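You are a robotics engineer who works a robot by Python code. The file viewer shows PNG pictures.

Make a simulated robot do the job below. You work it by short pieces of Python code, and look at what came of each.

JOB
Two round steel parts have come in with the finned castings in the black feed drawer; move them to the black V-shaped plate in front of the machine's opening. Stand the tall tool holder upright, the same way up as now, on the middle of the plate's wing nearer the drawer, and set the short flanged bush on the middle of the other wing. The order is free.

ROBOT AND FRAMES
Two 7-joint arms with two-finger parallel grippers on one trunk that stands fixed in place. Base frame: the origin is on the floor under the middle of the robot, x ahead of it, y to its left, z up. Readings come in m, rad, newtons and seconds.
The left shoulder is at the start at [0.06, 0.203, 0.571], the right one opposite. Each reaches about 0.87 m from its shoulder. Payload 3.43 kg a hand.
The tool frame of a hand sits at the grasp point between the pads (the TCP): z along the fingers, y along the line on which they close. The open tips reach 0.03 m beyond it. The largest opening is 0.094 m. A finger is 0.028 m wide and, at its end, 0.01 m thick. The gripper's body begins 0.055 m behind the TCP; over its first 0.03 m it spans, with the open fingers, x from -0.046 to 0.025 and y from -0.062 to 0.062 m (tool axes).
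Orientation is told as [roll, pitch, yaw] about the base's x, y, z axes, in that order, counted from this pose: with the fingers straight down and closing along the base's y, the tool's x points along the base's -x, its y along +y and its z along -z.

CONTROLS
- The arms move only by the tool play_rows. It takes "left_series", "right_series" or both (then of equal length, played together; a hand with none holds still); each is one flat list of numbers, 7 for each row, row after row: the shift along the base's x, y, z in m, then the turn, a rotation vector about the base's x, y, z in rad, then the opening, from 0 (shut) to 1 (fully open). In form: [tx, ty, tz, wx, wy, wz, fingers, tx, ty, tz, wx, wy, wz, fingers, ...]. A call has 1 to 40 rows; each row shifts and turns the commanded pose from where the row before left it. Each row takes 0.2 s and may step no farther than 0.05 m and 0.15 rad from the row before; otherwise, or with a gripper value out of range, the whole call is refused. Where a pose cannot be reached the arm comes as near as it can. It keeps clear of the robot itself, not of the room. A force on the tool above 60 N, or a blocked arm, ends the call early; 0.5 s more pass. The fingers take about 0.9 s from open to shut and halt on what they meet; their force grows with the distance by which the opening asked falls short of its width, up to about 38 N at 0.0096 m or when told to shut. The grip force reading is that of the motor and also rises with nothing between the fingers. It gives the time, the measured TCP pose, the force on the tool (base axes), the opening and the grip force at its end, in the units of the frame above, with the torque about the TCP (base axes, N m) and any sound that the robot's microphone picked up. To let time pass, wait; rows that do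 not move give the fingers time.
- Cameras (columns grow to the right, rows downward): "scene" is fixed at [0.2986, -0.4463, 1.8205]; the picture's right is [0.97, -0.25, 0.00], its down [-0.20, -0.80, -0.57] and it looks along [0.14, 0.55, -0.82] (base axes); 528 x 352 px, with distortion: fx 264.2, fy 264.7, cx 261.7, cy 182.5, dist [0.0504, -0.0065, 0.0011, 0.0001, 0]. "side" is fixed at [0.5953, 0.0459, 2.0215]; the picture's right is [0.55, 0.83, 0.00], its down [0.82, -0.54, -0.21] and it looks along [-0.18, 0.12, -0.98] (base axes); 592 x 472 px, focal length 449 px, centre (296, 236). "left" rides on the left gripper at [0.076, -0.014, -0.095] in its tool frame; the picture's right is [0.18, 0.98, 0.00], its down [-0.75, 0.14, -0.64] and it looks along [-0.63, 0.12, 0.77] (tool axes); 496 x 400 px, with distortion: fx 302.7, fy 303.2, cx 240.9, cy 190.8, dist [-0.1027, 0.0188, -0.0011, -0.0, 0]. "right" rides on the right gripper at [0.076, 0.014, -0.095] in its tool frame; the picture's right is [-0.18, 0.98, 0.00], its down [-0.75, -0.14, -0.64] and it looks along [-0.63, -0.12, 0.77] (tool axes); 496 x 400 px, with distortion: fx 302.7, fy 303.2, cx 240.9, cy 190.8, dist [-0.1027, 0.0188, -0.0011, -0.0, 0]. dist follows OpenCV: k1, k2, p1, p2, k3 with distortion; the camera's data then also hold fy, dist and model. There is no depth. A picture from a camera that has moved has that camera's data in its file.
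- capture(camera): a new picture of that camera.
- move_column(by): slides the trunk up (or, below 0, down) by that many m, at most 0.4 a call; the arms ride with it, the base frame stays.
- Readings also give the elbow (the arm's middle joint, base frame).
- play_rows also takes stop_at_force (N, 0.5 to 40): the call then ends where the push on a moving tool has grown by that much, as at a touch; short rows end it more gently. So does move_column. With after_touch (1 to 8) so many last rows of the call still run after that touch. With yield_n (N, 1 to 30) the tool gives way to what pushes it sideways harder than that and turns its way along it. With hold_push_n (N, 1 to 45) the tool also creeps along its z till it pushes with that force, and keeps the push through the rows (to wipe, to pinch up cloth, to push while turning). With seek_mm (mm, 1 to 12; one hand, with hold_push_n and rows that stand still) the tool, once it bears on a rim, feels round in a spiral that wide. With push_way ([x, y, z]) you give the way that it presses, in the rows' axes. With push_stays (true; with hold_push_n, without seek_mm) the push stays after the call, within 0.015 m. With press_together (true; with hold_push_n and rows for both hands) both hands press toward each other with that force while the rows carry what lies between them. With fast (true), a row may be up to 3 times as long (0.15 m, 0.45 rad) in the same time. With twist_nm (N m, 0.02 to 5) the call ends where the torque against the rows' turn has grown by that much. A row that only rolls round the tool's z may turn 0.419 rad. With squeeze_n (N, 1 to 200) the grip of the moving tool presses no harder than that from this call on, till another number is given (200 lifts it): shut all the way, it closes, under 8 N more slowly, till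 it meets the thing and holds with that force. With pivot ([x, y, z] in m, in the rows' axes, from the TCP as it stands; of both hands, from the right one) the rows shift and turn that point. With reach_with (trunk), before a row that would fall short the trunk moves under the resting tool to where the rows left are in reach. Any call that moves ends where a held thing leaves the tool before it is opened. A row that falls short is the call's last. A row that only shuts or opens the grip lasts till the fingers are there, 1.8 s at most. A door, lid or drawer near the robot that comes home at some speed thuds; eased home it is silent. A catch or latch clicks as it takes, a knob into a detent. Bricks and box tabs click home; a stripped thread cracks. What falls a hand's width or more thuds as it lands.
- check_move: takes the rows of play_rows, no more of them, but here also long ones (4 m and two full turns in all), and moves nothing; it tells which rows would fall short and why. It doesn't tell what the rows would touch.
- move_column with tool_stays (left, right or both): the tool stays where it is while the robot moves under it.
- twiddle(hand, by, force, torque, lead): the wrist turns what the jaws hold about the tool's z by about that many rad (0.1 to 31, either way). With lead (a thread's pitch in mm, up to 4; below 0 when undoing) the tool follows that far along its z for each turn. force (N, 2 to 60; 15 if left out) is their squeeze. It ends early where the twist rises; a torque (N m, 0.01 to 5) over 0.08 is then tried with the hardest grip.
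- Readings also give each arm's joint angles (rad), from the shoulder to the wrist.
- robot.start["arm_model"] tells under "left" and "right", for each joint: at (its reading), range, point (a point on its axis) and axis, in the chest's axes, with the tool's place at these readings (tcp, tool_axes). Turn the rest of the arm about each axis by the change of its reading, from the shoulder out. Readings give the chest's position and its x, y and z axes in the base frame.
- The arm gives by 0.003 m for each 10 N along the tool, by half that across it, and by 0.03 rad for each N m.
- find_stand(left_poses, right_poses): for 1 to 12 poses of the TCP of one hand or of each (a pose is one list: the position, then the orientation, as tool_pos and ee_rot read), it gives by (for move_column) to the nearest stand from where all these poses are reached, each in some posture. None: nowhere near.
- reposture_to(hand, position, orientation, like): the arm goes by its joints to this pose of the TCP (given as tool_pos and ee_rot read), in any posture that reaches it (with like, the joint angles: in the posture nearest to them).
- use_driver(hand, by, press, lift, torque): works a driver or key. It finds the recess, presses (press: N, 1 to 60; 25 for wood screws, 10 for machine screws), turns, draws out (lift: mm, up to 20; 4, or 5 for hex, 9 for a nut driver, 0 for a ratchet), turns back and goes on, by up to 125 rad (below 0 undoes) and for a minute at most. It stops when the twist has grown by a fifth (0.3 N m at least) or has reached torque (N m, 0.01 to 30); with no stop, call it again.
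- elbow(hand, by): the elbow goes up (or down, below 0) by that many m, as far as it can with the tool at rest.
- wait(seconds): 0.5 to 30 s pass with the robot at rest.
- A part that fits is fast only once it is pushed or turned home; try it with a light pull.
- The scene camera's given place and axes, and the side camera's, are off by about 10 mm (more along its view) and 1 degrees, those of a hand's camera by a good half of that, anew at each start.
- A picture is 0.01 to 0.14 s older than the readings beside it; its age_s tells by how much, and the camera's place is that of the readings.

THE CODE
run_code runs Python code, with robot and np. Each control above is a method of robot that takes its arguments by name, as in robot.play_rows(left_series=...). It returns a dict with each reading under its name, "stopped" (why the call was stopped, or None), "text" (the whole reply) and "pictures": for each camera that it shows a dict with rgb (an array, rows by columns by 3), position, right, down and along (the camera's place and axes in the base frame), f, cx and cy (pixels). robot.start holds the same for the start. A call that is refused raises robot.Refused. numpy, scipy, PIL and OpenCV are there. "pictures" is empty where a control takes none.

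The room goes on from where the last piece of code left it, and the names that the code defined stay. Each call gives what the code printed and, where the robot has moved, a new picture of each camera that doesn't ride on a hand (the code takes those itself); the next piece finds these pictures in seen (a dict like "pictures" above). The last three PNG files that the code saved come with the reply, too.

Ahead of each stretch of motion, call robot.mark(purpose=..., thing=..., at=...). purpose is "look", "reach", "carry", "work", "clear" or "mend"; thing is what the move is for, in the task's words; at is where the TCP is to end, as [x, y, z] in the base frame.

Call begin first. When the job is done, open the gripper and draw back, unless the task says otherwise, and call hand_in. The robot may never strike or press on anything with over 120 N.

Request:
begin()

```text
The code runs in /workdir/runs/start0.
time_s: 0.0
left_tool_pos: [0.4247, 0.2034, 0.8558]
left_ee_rot: [-0.001, 0.0, 0.0]
left_wrist_force: [0.2, -0.2, 1.5]
left_torque: [0.01, 0.03, -0.01]
left_width: 0.0938
left_finger_force: 0.0
left_joint angles: [-0.546, 0.223, -0.154, 1.028, -0.321, 2.011, 0.274]
left_elbow: [0.1581, 0.2646, 0.8977]
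right_tool_pos: [0.4246, -0.2031, 0.8584]
right_ee_rot: [0.001, -0.001, 0.001]
right_wrist_force: [0.6, 0.2, 0.1]
right_torque: [0.03, 0.01, 0.02]
right_width: 0.0938
right_finger_force: 0.1
right_joint angles: [-0.789, 0.244, -0.499, 1.021, -0.241, 1.997, 0.206]
right_elbow: [0.1544, -0.2474, 0.9014]
trunk travel left (down, up): [-0.126, 0.124]
chest position: [0.0014, 0.0, 0.5704]
chest axes: [[1.0, 0.0, -0.002], [0.0, 1.0, 0.0], [0.002, 0.0, 1.0]]
at 0 s; pictures: scene, side
```

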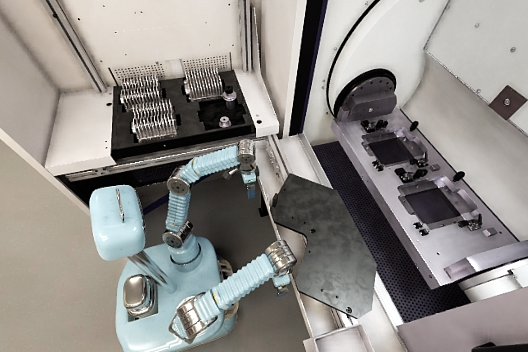

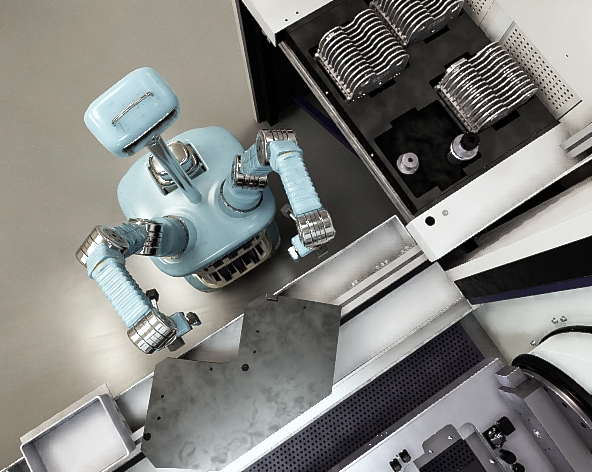

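```python
from PIL import Image
import cv2
s=robot.start
print(s.keys())
for k,p in s['pictures'].items():
    print(k,{a:(b if a!='rgb' else b.shape) for a,b in p.items()})
print(s['arm_model'])
def crop(p,box,sc,name):
    im=Image.fromarray(p['rgb']).crop(box); im=im.resize((im.width*sc,im.height*sc),Image.BICUBIC); im.save(name)
P=s['pictures']
crop(P['scene'],(180,70,280,150),10,'a.png')
crop(P['side'],(370,100,500,210),8,'b.png')
crop(P['scene'],(0,0,528,352),3,'c.png')
```

```text
dict_keys(['stopped', 'text', 'time_s', 'left_tool_pos', 'left_ee_rot', 'left_wrist_force', 'left_torque', 'left_width', 'left_finger_force', 'left_joint angles', 'left_elbow', 'right_tool_pos', 'right_ee_rot', 'right_wrist_force', 'right_torque', 'right_width', 'right_finger_force', 'right_joint angles', 'right_elbow', 'trunk travel left (down, up)', 'chest position', 'chest axes', 'pictures', 'arm_model'])
scene {'position': array([ 0.2986, -0.4463,  1.8205]), 'right': array([ 0.9687, -0.2481,  0.    ]), 'down': array([-0.2039, -0.7959, -0.5701]), 'along': array([ 0.1415,  0.5523, -0.8215]), 'f': 264.2, 'cx': 261.7, 'cy': 182.5, 'fy': 264.7, 'dist': array([ 0.0504, -0.0065,  0.0011,  0.0001,  0.    ]), 'model': 'radial', 'age_s': 0.111, 'rgb': (352, 528, 3)}
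right {'position': array([ 0.3485, -0.1871,  0.9524]), 'right': array([0.1823, 0.9833, 0.    ]), 'down': array([ 0.7543, -0.1399,  0.6415]), 'along': array([ 0.6307, -0.117 , -0.7671]), 'f': 302.7, 'cx': 240.9, 'cy': 190.8, 'fy': 303.2, 'dist': array([-0.1027,  0.0188, -0.0011, -0.    ,  0.    ]), 'model': 'radial', 'age_s': 0.093, 'rgb': (400, 496, 3)}
left {'position': array([0.3483, 0.1889, 0.9512]), 'right': array([-0.1848,  0.9828, -0.0017]), 'down': array([0.7537, 0.1428, 0.6414]), 'along': array([ 0.6306,  0.1173, -0.7671]), 'f': 302.7, 'cx': 240.9, 'cy': 190.8, 'fy': 303.2, 'dist': array([-0.1027,  0.0188, -0.0011, -0.    ,  0.    ]), 'model': 'radial', 'age_s': 0.088, 'rgb': (400, 496, 3)}
side {'position': array([0.5953, 0.0459, 2.0215]), 'right': array([0.5506, 0.8348, 0.    ]), 'down': array([ 0.8156, -0.5379, -0.2134]), 'along': array([-0.1781,  0.1175, -0.977 ]), 'f': 449.3, 'cx': 296.0, 'cy': 236.0, 'age_s': 0.11, 'rgb': (472, 592, 3)}
{'left': {'at': [-0.54594, 0.22305, -0.15341, 1.02748, -0.32044, 2.01027, 0.27332], 'range': [[-2.25147, 2.25147], [-1.46608, 2.05949], [-2.56563, 2.56563], [0.03491, 2.56563], [-2.86234, 2.86234], [-2.00713, 2.00713], [-3.00197, 3.00197]], 'point': [[0.0592, 0.1473, -0.1509], [0.0589, 0.2028, 0.0012], [0.0781, 0.2261, 0.0996], [0.1561, 0.2651, 0.3264], [0.233, 0.2554, 0.4012], [0.4204, 0.2027, 0.4935], [0.4207, 0.2027, 0.4235]], 'axis': [[-0.0019, 0.3429, 0.9394], [0.5198, 0.8028, -0.292], [-0.1871, -0.2265, -0.9559], [0.3863, 0.8777, -0.2836], [-0.8699, 0.2444, -0.4285], [0.27, 0.9629, 0.001], [-0.0036, -0.0001, 1.0]], 'slides': [False, False, False, False, False, False, False], 'tcp': [0.4212, 0.2028, 0.2885], 'tool_axes': [[-1.0, 0.0, -0.0036], [0.0, 1.0, 0.0001], [0.0036, 0.0001, -1.0]]}, 'right': {'at': [-0.78802, 0.24365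, -0.49882, 1.02189, -0.24138, 1.99648, 0.20543], 'range': [[-2.25147, 2.25147], [-1.46608, 2.05949], [-2.56563, 2.56563], [0.03491, 2.56563], [-2.86234, 2.86234], [-2.00713, 2.00713], [-3.00197, 3.00197]], 'point': [[0.0592, -0.1473, -0.1509], [0.0589, -0.2028, 0.0012], [0.0762, -0.2206, 0.1011], [0.1509, -0.2501, 0.3304], [0.2285, -0.2428, 0.4049], [0.4202, -0.2027, 0.4946], [0.4204, -0.2027, 0.4246]], 'axis': [[0.0019, 0.3429, -0.9394], [-0.7095, 0.6624, 0.2404], [0.1682, -0.1722, 0.9706], [-0.2957, 0.9305, 0.2163], [0.89, 0.186, 0.4164], [-0.2042, 0.9789, -0.001], [0.0038, -0.0002, -1.0]], 'slides': [False, False, False, False, False, False, False], 'tcp': [0.421, -0.2028, 0.2896], 'tool_axes': [[-1.0, -0.0002, -0.0038], [-0.0002, 1.0, -0.0002], [0.0038, -0.0002, -1.0]]}}
at 0 s; pictures: a.png, b.png, c.png
```

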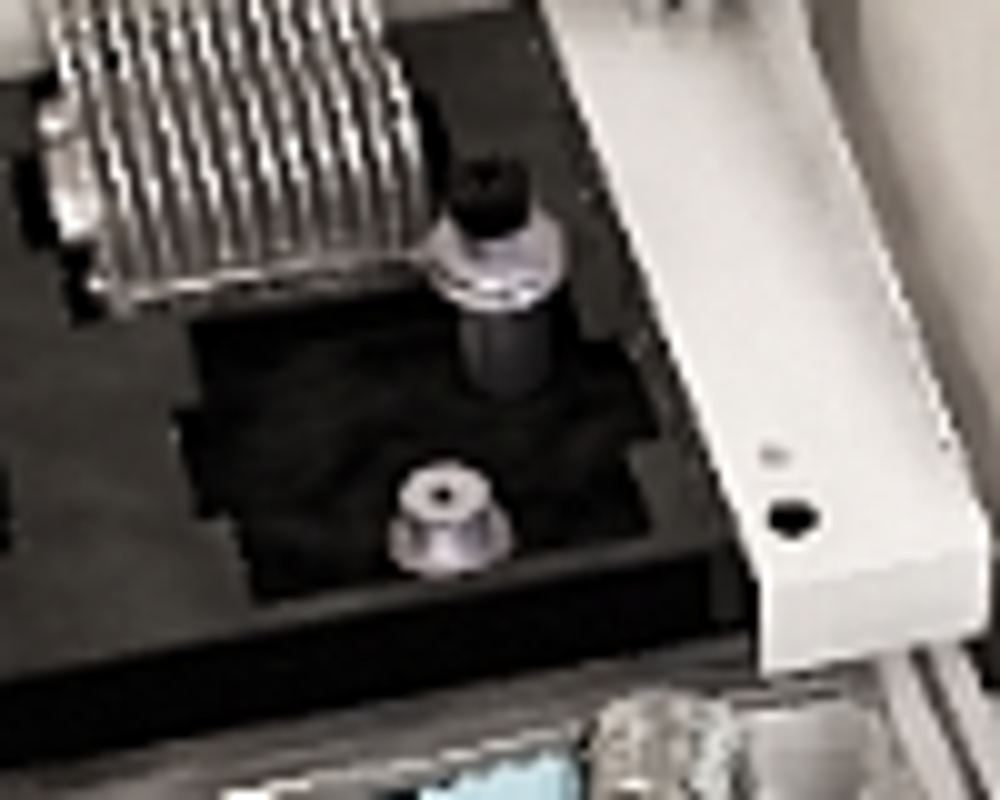

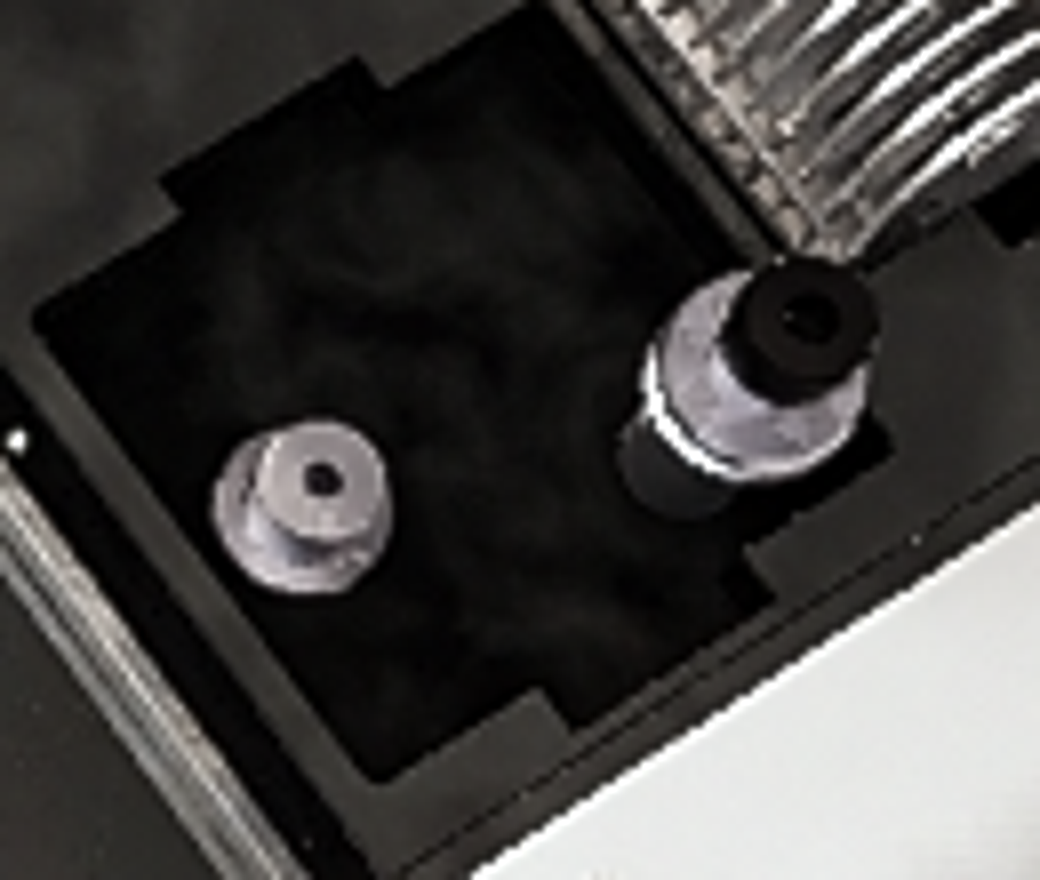

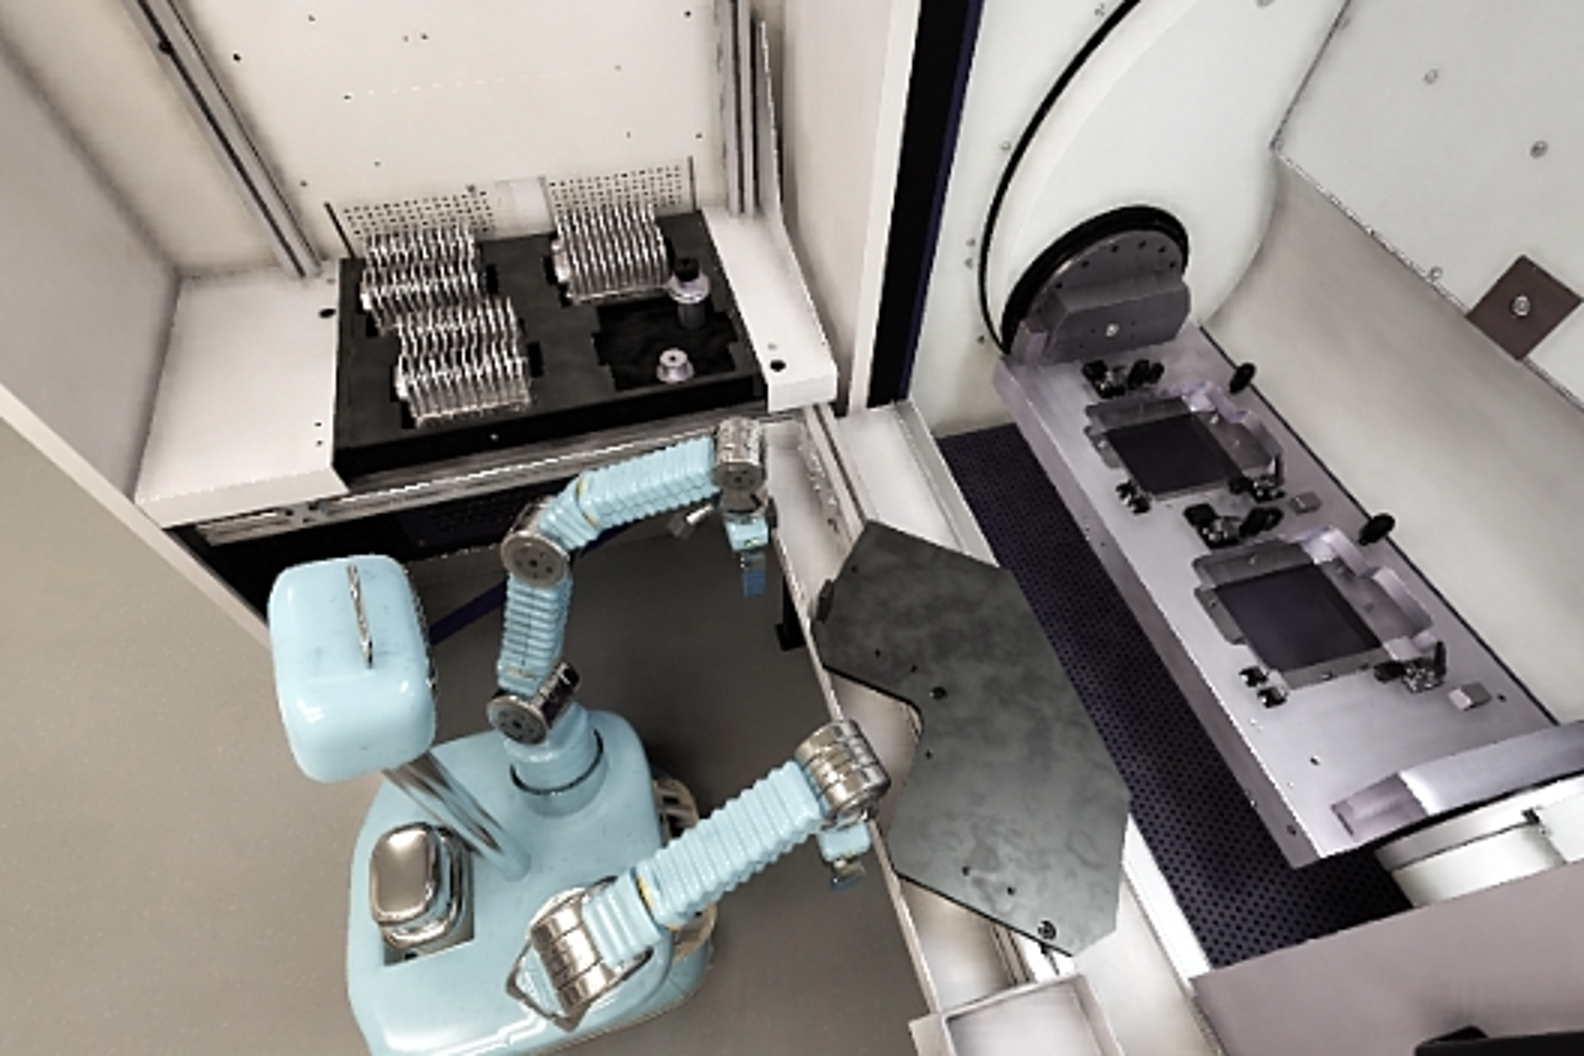

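```python
crop(P['left'],(0,0,496,400),2,'a.png')
crop(P['right'],(0,0,496,400),2,'b.png')
crop(P['side'],(0,0,592,472),3,'c.png')
```

```text
at 0 s; pictures: a.png, b.png, c.png
```

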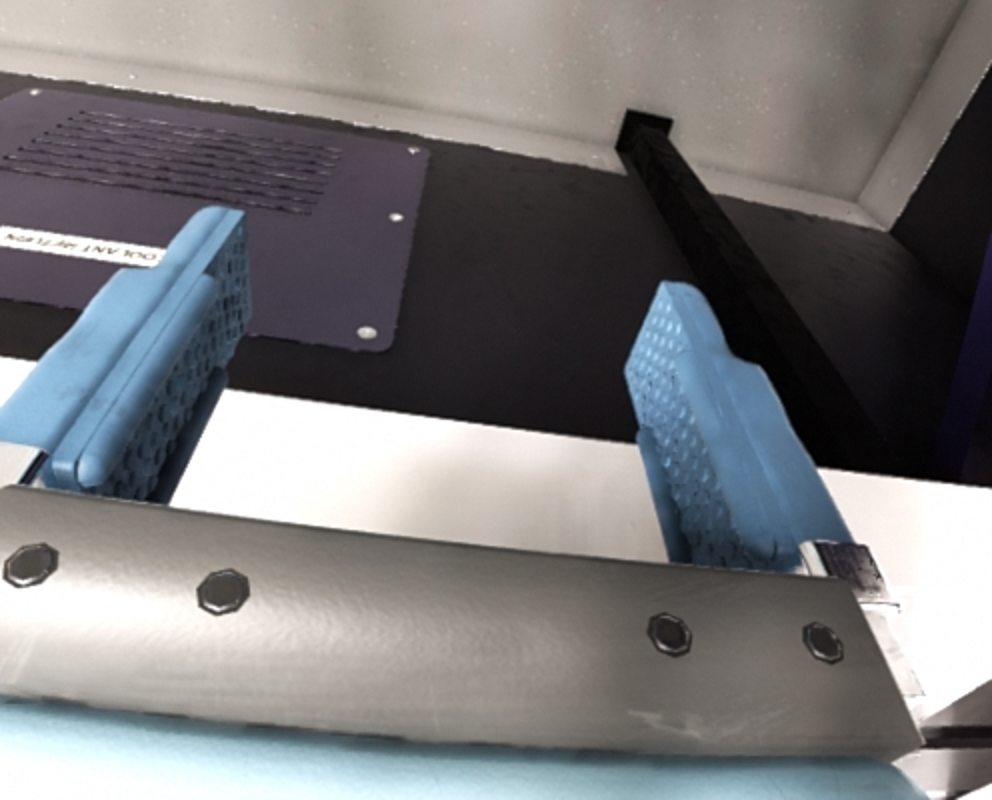

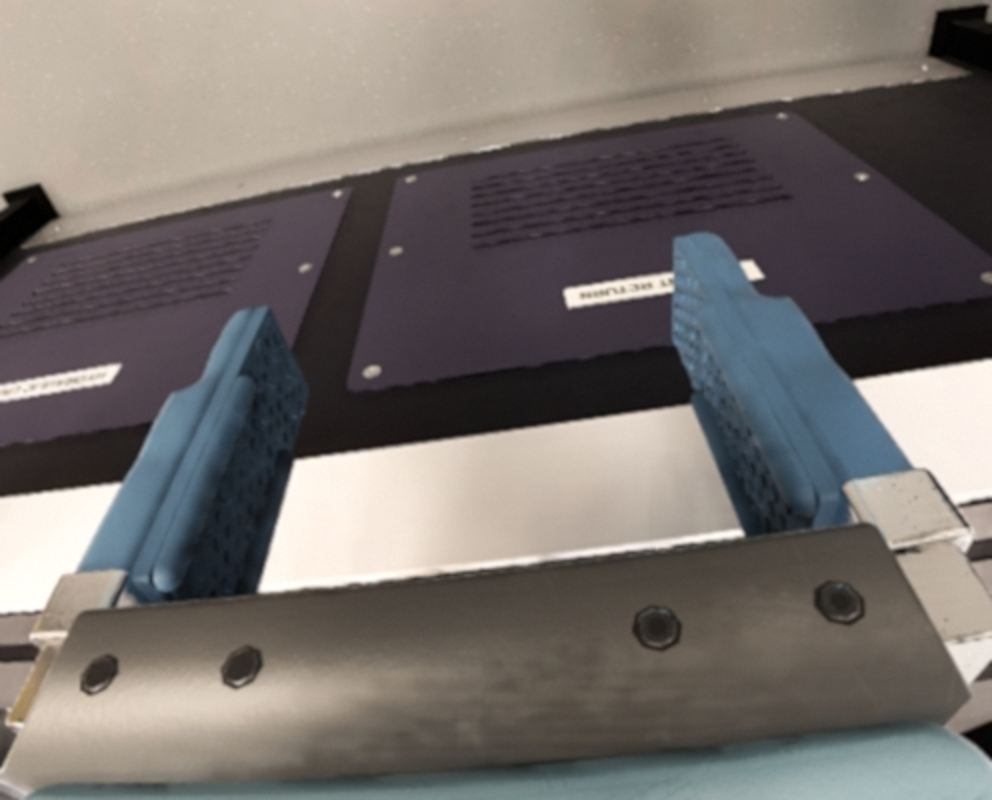

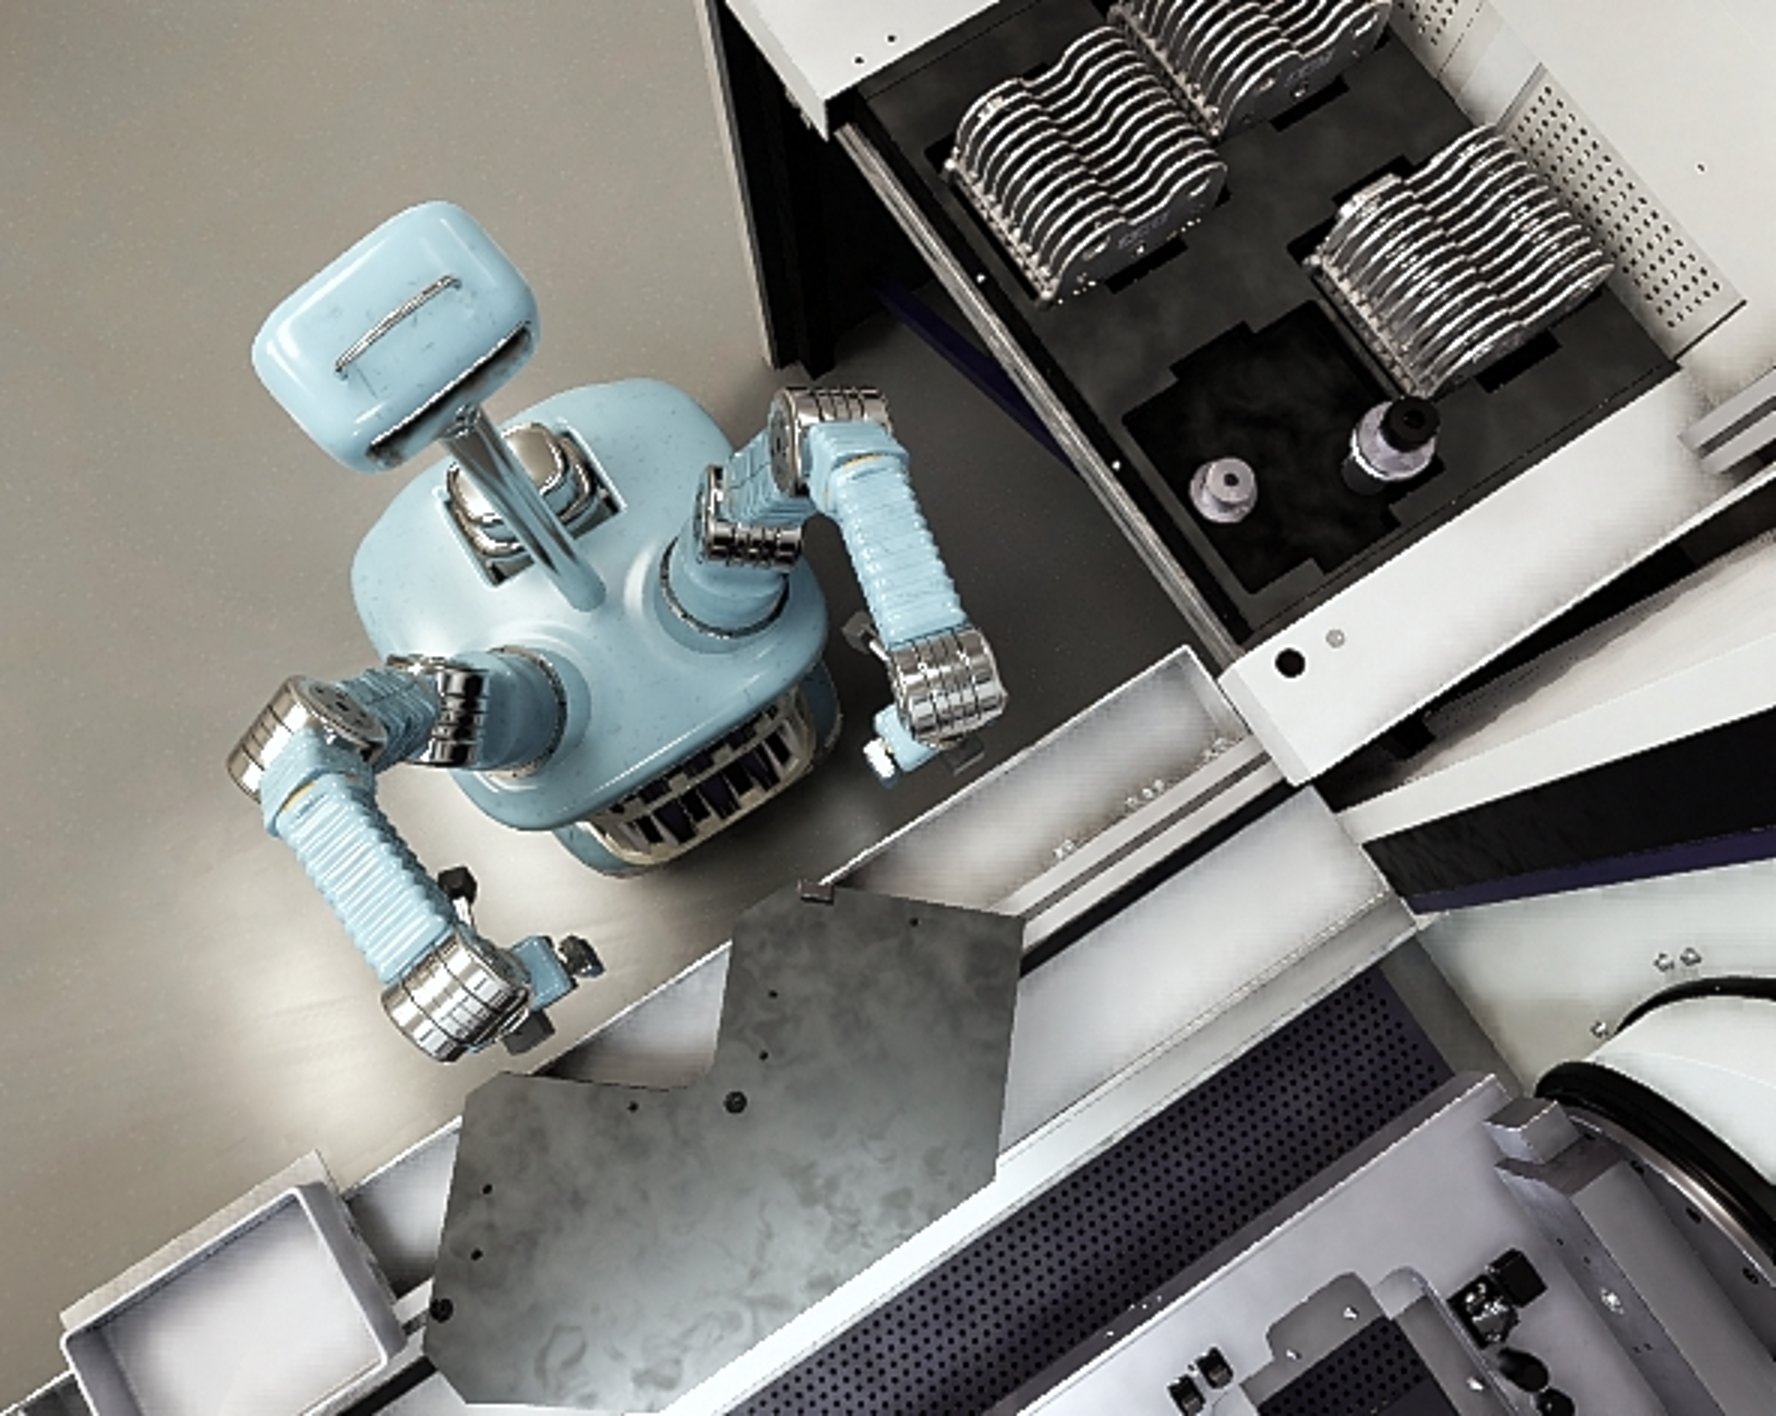

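```python
def ray(p,u,v):
    fy=p.get('fy',p['f'])
    K=np.array([[p['f'],0,p['cx']],[0,fy,p['cy']],[0,0,1.]])
    d=np.array(p.get('dist',np.zeros(5)),float)
    x,y=cv2.undistortPoints(np.array([[[u,v]]],float),K,d)[0,0]
    r=p['right']*x+p['down']*y+p['along']
    return np.array(p['position']),r/np.linalg.norm(r)
def proj(p,X):
    X=np.atleast_2d(X)-p['position']
    c=np.stack([X@p['right'],X@p['down'],X@p['along']],1)
    fy=p.get('fy',p['f'])
    K=np.array([[p['f'],0,p['cx']],[0,fy,p['cy']],[0,0,1.]])
    d=np.array(p.get('dist',np.zeros(5)),float)
    return cv2.projectPoints(c,np.zeros(3),np.zeros(3),K,d)[0][:,0]
def tri(*rs):
    A=np.zeros((3,3));b=np.zeros(3)
    for o,d in rs:
        M=np.eye(3)-np.outer(d,d);A+=M;b+=M@o
    X=np.linalg.solve(A,b)
    return X,[np.linalg.norm(np.cross(X-o,d)) for o,d in rs]
def onz(r,z):
    o,d=r; return o+d*(z-o[2])/d[2]
np.set_printoptions(precision=4,suppress=True)
F={'A':((1024,917),(868,520)),'B':((996,1181),(1010,571)),'D':((467,1402),(1115,931)),'E':((422,1352),(1072,955)),'F':((467,1093),(895,872)),'H':((735,915),(823,665)),'bolt':((735,1102),(938,692)),'bolt2':((441,1309),(1046,930)),
'h1':((772,994),(877,653)),'h2':((764,1055),(914,668)),'h3':((633,1106),(929,754)),'h4':((487,1189),(966,871)),'h5':((476,1254),(1011,890)),
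'hole':((1290,662),(778,366)),'scr':((1335,637),(772,346)),'d1':((859,60),(318,442)),'d2':((891,38),(319,425))}
for k,(a,b) in F.items():
    print(k,*tri(ray(P['side'],a[0]/3,a[1]/3),ray(P['scene'],b[0]/3,b[1]/3)))
G={'bushtop':((321,479),(443,494)),'holdtop':((812,316),(487,178)),'pocket_nl':((32,318),(252,603)),'pocket_nr':((382,785),(655,535)),'pocket_fl':((540,0),(190,322))}
for k,(a,b) in G.items():
    print(k,*tri(ray(P['side'],370+a[0]/8,100+a[1]/8),ray(P['scene'],180+b[0]/10,70+b[1]/10)))
def cropg(p,box,sc,name,g=0.5):
    a=(255*(p['rgb']/255.)**g).astype(np.uint8)
    im=Image.fromarray(a).crop(box); im=im.resize((im.width*sc,im.height*sc),Image.BICUBIC); im.save(name)
cropg(P['scene'],(205,78,255,135),18,'a.png')
cropg(P['side'],(390,120,490,185),14,'b.png')
cropg(P['scene'],(260,160,390,330),7,'c.png',0.8)
```

```text
A [0.5915 0.181  0.9058] [np.float64(0.009184218651994343), np.float64(0.009184218651994503)]
B [0.7483 0.0457 0.9147] [np.float64(0.008318734182713694), np.float64(0.008318734182713745)]
D [ 0.6667 -0.3842  0.9088] [np.float64(0.00017849940119707815), np.float64(0.0001784994011968668)]
E [ 0.6157 -0.3948  0.9076] [np.float64(0.0019415666624154847), np.float64(0.0019415666624156215)]
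F [ 0.4677 -0.2748  0.8985] [np.float64(0.0010097973143498799), np.float64(0.0010097973143497667)]
H [ 0.463  -0.0184  0.899 ] [np.float64(0.004648681920807761), np.float64(0.004648681920807789)]
bolt [ 0.5886 -0.0949  0.9123] [np.float64(0.005156395419729404), np.float64(0.005156395419729534)]
bolt2 [ 0.5979 -0.3672  0.911 ] [np.float64(0.0005909076654354738), np.float64(0.0005909076654354812)]
h1 [ 0.5333 -0.0256  0.9114] [np.float64(0.005855900032940728), np.float64(0.0058559000329409)]
h2 [ 0.5709 -0.0567  0.9119] [np.float64(0.004922056334259237), np.float64(0.004922056334259226)]
h3 [ 0.5485 -0.165   0.9122] [np.float64(0.003098633821826585), np.float64(0.0030986338218267824)]
h4 [ 0.5406 -0.2944  0.9092] [np.float64(0.0011473425195308643), np.float64(0.0011473425195305989)]
h5 [ 0.578  -0.3239  0.914 ] [np.float64(0.0007631505822208694), np.float64(0.0007631505822207131)]
hole [0.5372 0.4803 0.9426] [np.float64(0.012949031476278796), np.float64(0.012949031476278638)]
scr [0.5395 0.5237 0.9457] [np.float64(0.014349912619414094), np.float64(0.014349912619413844)]
d1 [-0.156   0.5028  0.9225] [np.float64(0.016726028662311546), np.float64(0.016726028662311394)]
d2 [-0.1594  0.5416  0.9202] [np.float64(0.015563281879681892), np.float64(0.01556328187968202)]
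bushtop [0.3794 0.5346 0.9447] [np.float64(0.01484788634900872), np.float64(0.014847886349008875)]
holdtop [0.4325 0.6517 1.027 ] [np.float64(0.01632085035618994), np.float64(0.016320850356189968)]
pocket_nl [0.2808 0.4932 0.9355] [np.float64(0.014863354722753973), np.float64(0.014863354722753972)]
pocket_nr [0.4724 0.4926 0.9363] [np.float64(0.013511772948993566), np.float64(0.013511772948993441)]
pocket_fl [0.2786 0.7033 0.9323] [np.float64(0.016735388074821216), np.float64(0.01673538807482128)]
at 0 s; pictures: a.png, b.png, c.png
```

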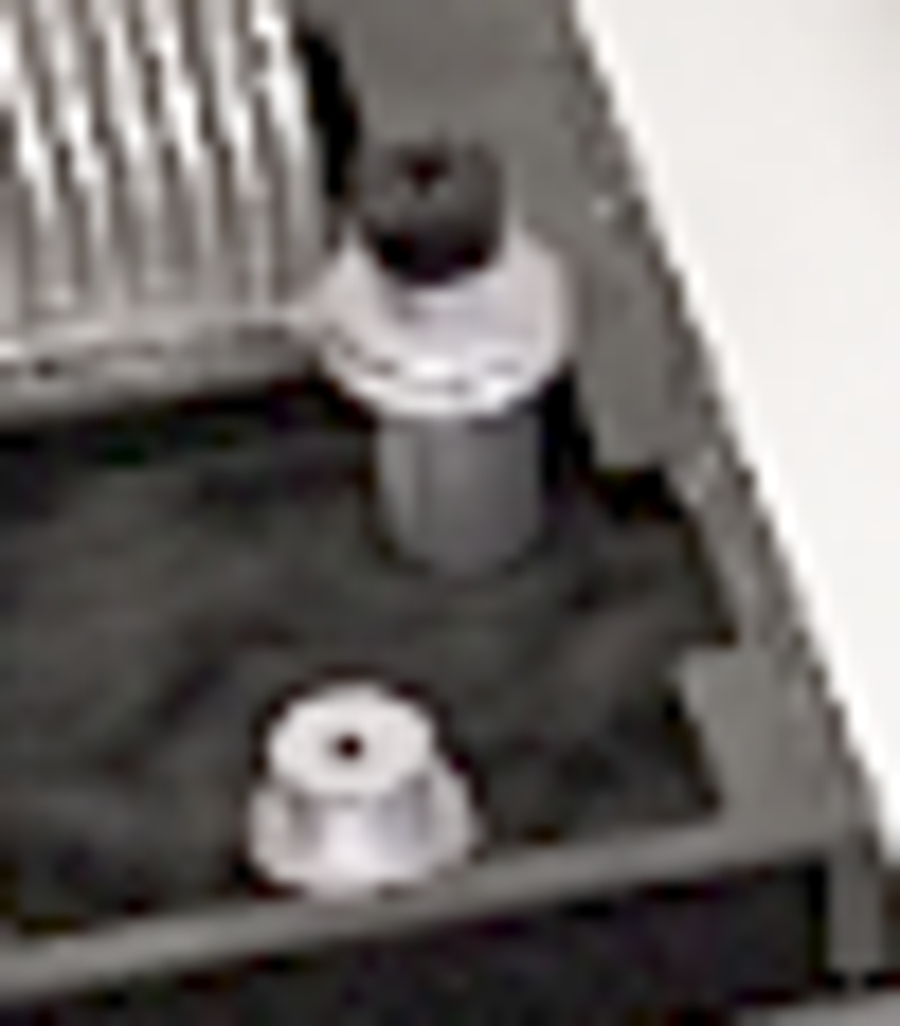

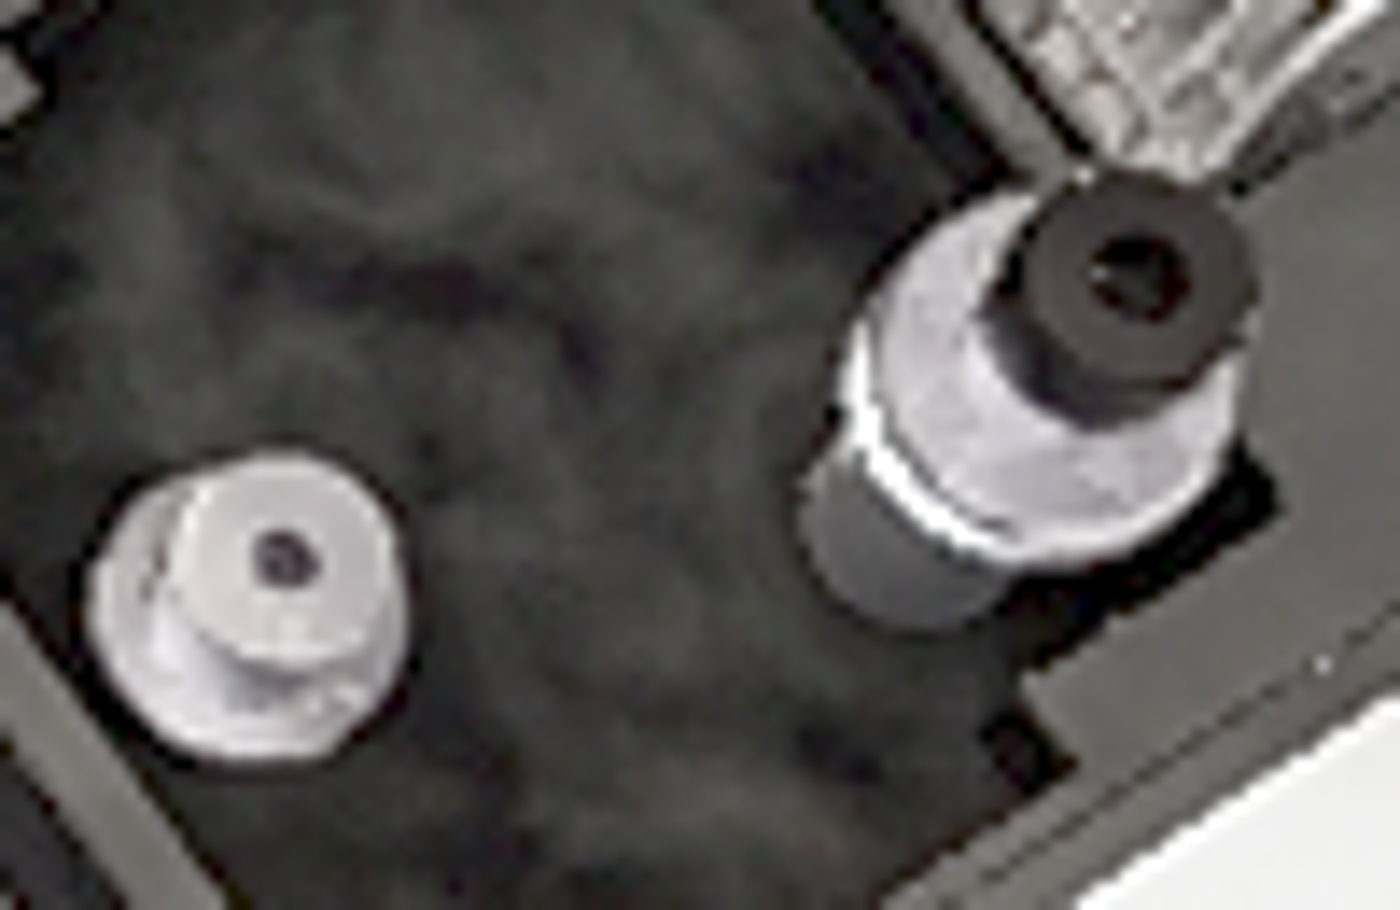

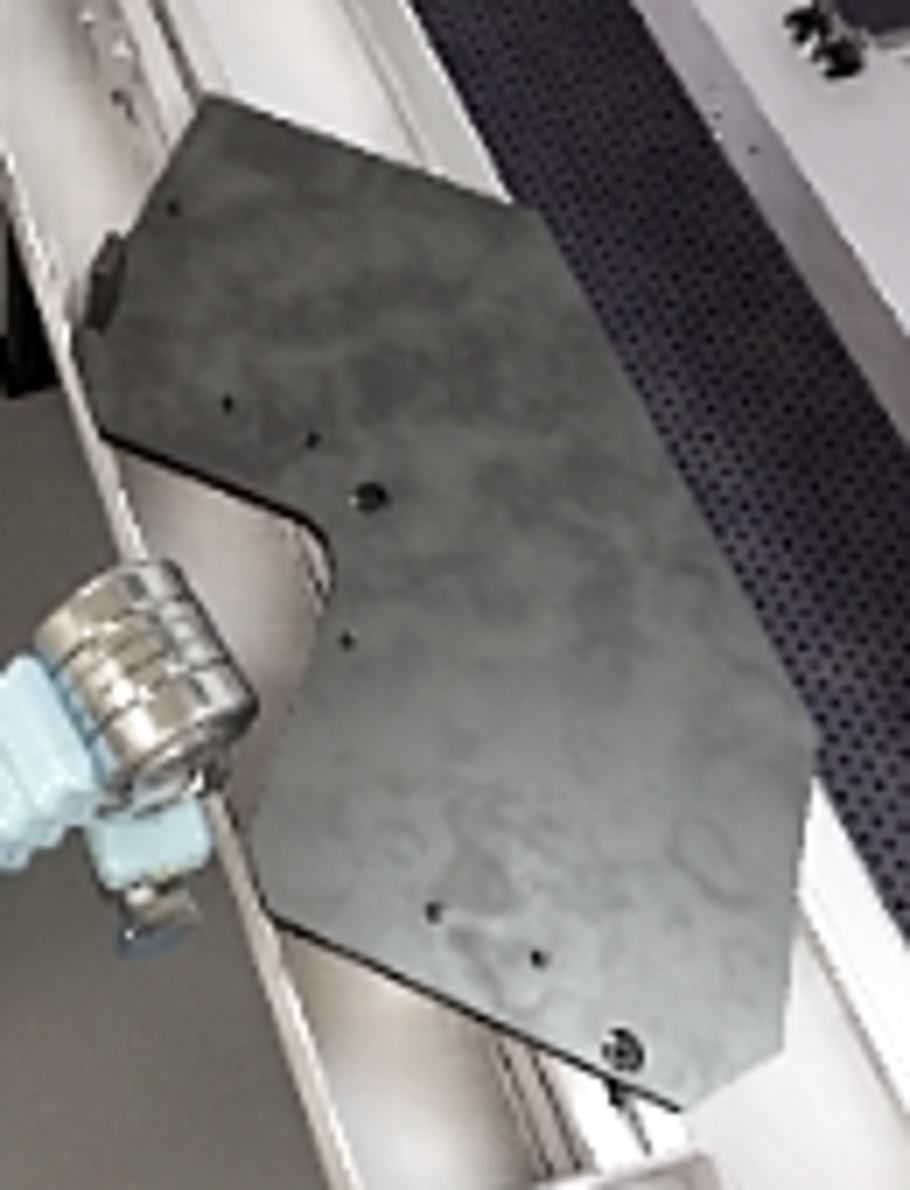

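```python
from scipy.spatial.transform import Rotation as Rot
from PIL import ImageDraw
AM=s['arm_model']
def fk(hand,q,chest=np.zeros(3),cax=np.eye(3)):
    m=AM[hand];R=np.eye(3);t=np.zeros(3);pts=[];axs=[]
    for i in range(7):
        p=np.array(m['point'][i]);a=np.array(m['axis'][i]);a/=np.linalg.norm(a)
        pts.append(R@p+t);axs.append(R@a)
        Ri=Rot.from_rotvec(a*(q[i]-m['at'][i])).as_matrix()
        t=t+R@(p-Ri@p);R=R@Ri
    tcp=R@np.array(m['tcp'])+t;T=R@np.array(m['tool_axes']).T
    C=np.array(cax).T
    return C@tcp+chest,C@T,np.array(pts)@C.T+chest,np.array(axs)@C.T
R0=np.diag([-1.,1,-1])
def Rof(rpy): return Rot.from_euler('xyz',rpy).as_matrix()@R0
def rpyof(R): return Rot.from_matrix(R@R0.T).as_euler('xyz')
def overlay(p,box,sc,name,pts=(),lines=(),g=1.0):
    a=(255*(p['rgb']/255.)**g).astype(np.uint8)
    im=Image.fromarray(a).crop(box); im=im.resize((im.width*sc,im.height*sc),Image.BICUBIC)
    d=ImageDraw.Draw(im)
    f=lambda X:(proj(p,np.array(X,float))-np.array(box[:2]))*sc
    for X in pts:
        u,v=f(X)[0]; d.ellipse((u-3,v-3,u+3,v+3),fill=(255,0,0))
    for L in lines:
        d.line([tuple(x) for x in f(L)],fill=(0,255,0),width=1)
    im.save(name)
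def robot_marks(r):
    pts=[];lines=[]
    for h in('left','right'):
        tcp,T,pp,ax=fk(h,r[h+'_joint angles'],np.array(r['chest position']),r['chest axes'])
        pts+=list(pp)+[r[h+'_tool_pos']]
        for i in(1,3,5): lines.append([pp[i]-ax[i]*0.045,pp[i]+ax[i]*0.045])
        T=Rof(r[h+'_ee_rot']);c=np.array(r[h+'_tool_pos']);w=r[h+'_width']/2
        for sg in(1,-1):
            lines.append([c+T@np.array(v) for v in[(-.014,sg*w,.03),(.014,sg*w,.03),(.014,sg*(w+.01),.03),(-.014,sg*(w+.01),.03),(-.014,sg*w,.03)]])
    return pts,lines
for h in('left','right'):
    print(fk(h,s[h+'_joint angles'],np.array(s['chest position']),s['chest axes']))
pts,lines=robot_marks(s)
overlay(P['scene'],(150,130,310,345),6,'a.png',pts,lines)
overlay(P['side'],(210,115,350,275),7,'b.png',pts,lines)
overlay(P['side'],(65,205,215,365),7,'c.png',pts,lines)
```

```text
(array([0.4231, 0.2031, 0.8579]), array([[-1.    , -0.0013,  0.0005],
       [-0.0013,  1.    ,  0.0011],
       [-0.0005,  0.0011, -1.    ]]), array([[0.0603, 0.1473, 0.4194],
       [0.0603, 0.2028, 0.5715],
       [0.0797, 0.2261, 0.6698],
       [0.1581, 0.2651, 0.8965],
       [0.2352, 0.2554, 0.9711],
       [0.4229, 0.2028, 1.0629],
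       [0.423 , 0.2028, 0.9929]]), array([[-0.    ,  0.3429,  0.9394],
       [ 0.5193,  0.8028, -0.293 ],
       [-0.189 , -0.2265, -0.9555],
       [ 0.3853,  0.8779, -0.2843],
       [-0.871 ,  0.2442, -0.4262],
       [ 0.2694,  0.963 ,  0.0011],
       [-0.0005, -0.0011,  1.    ]]))
(array([ 0.4229, -0.2024,  0.8594]), array([[-1.    , -0.0004,  0.0021],
       [-0.0004,  1.    ,  0.    ],
       [-0.0021,  0.    , -1.    ]]), array([[ 0.0603, -0.1473,  0.4194],
       [ 0.0603, -0.2028,  0.5715],
       [ 0.0778, -0.2206,  0.6714],
       [ 0.153 , -0.2499,  0.9005],
       [ 0.2307, -0.2426,  0.9749],
       [ 0.4224, -0.2024,  1.0644],
       [ 0.4225, -0.2023,  0.9944]]), array([[ 0.    ,  0.3429, -0.9394],
       [-0.7097,  0.6618,  0.2416],
       [ 0.1702, -0.1718,  0.9703],
       [-0.296 ,  0.9303,  0.2166],
       [ 0.8903,  0.1866,  0.4154],
       [-0.205 ,  0.9788, -0.0004],
       [ 0.0021,  0.    , -1.    ]]))
at 0 s; pictures: a.png, b.png, c.png
```

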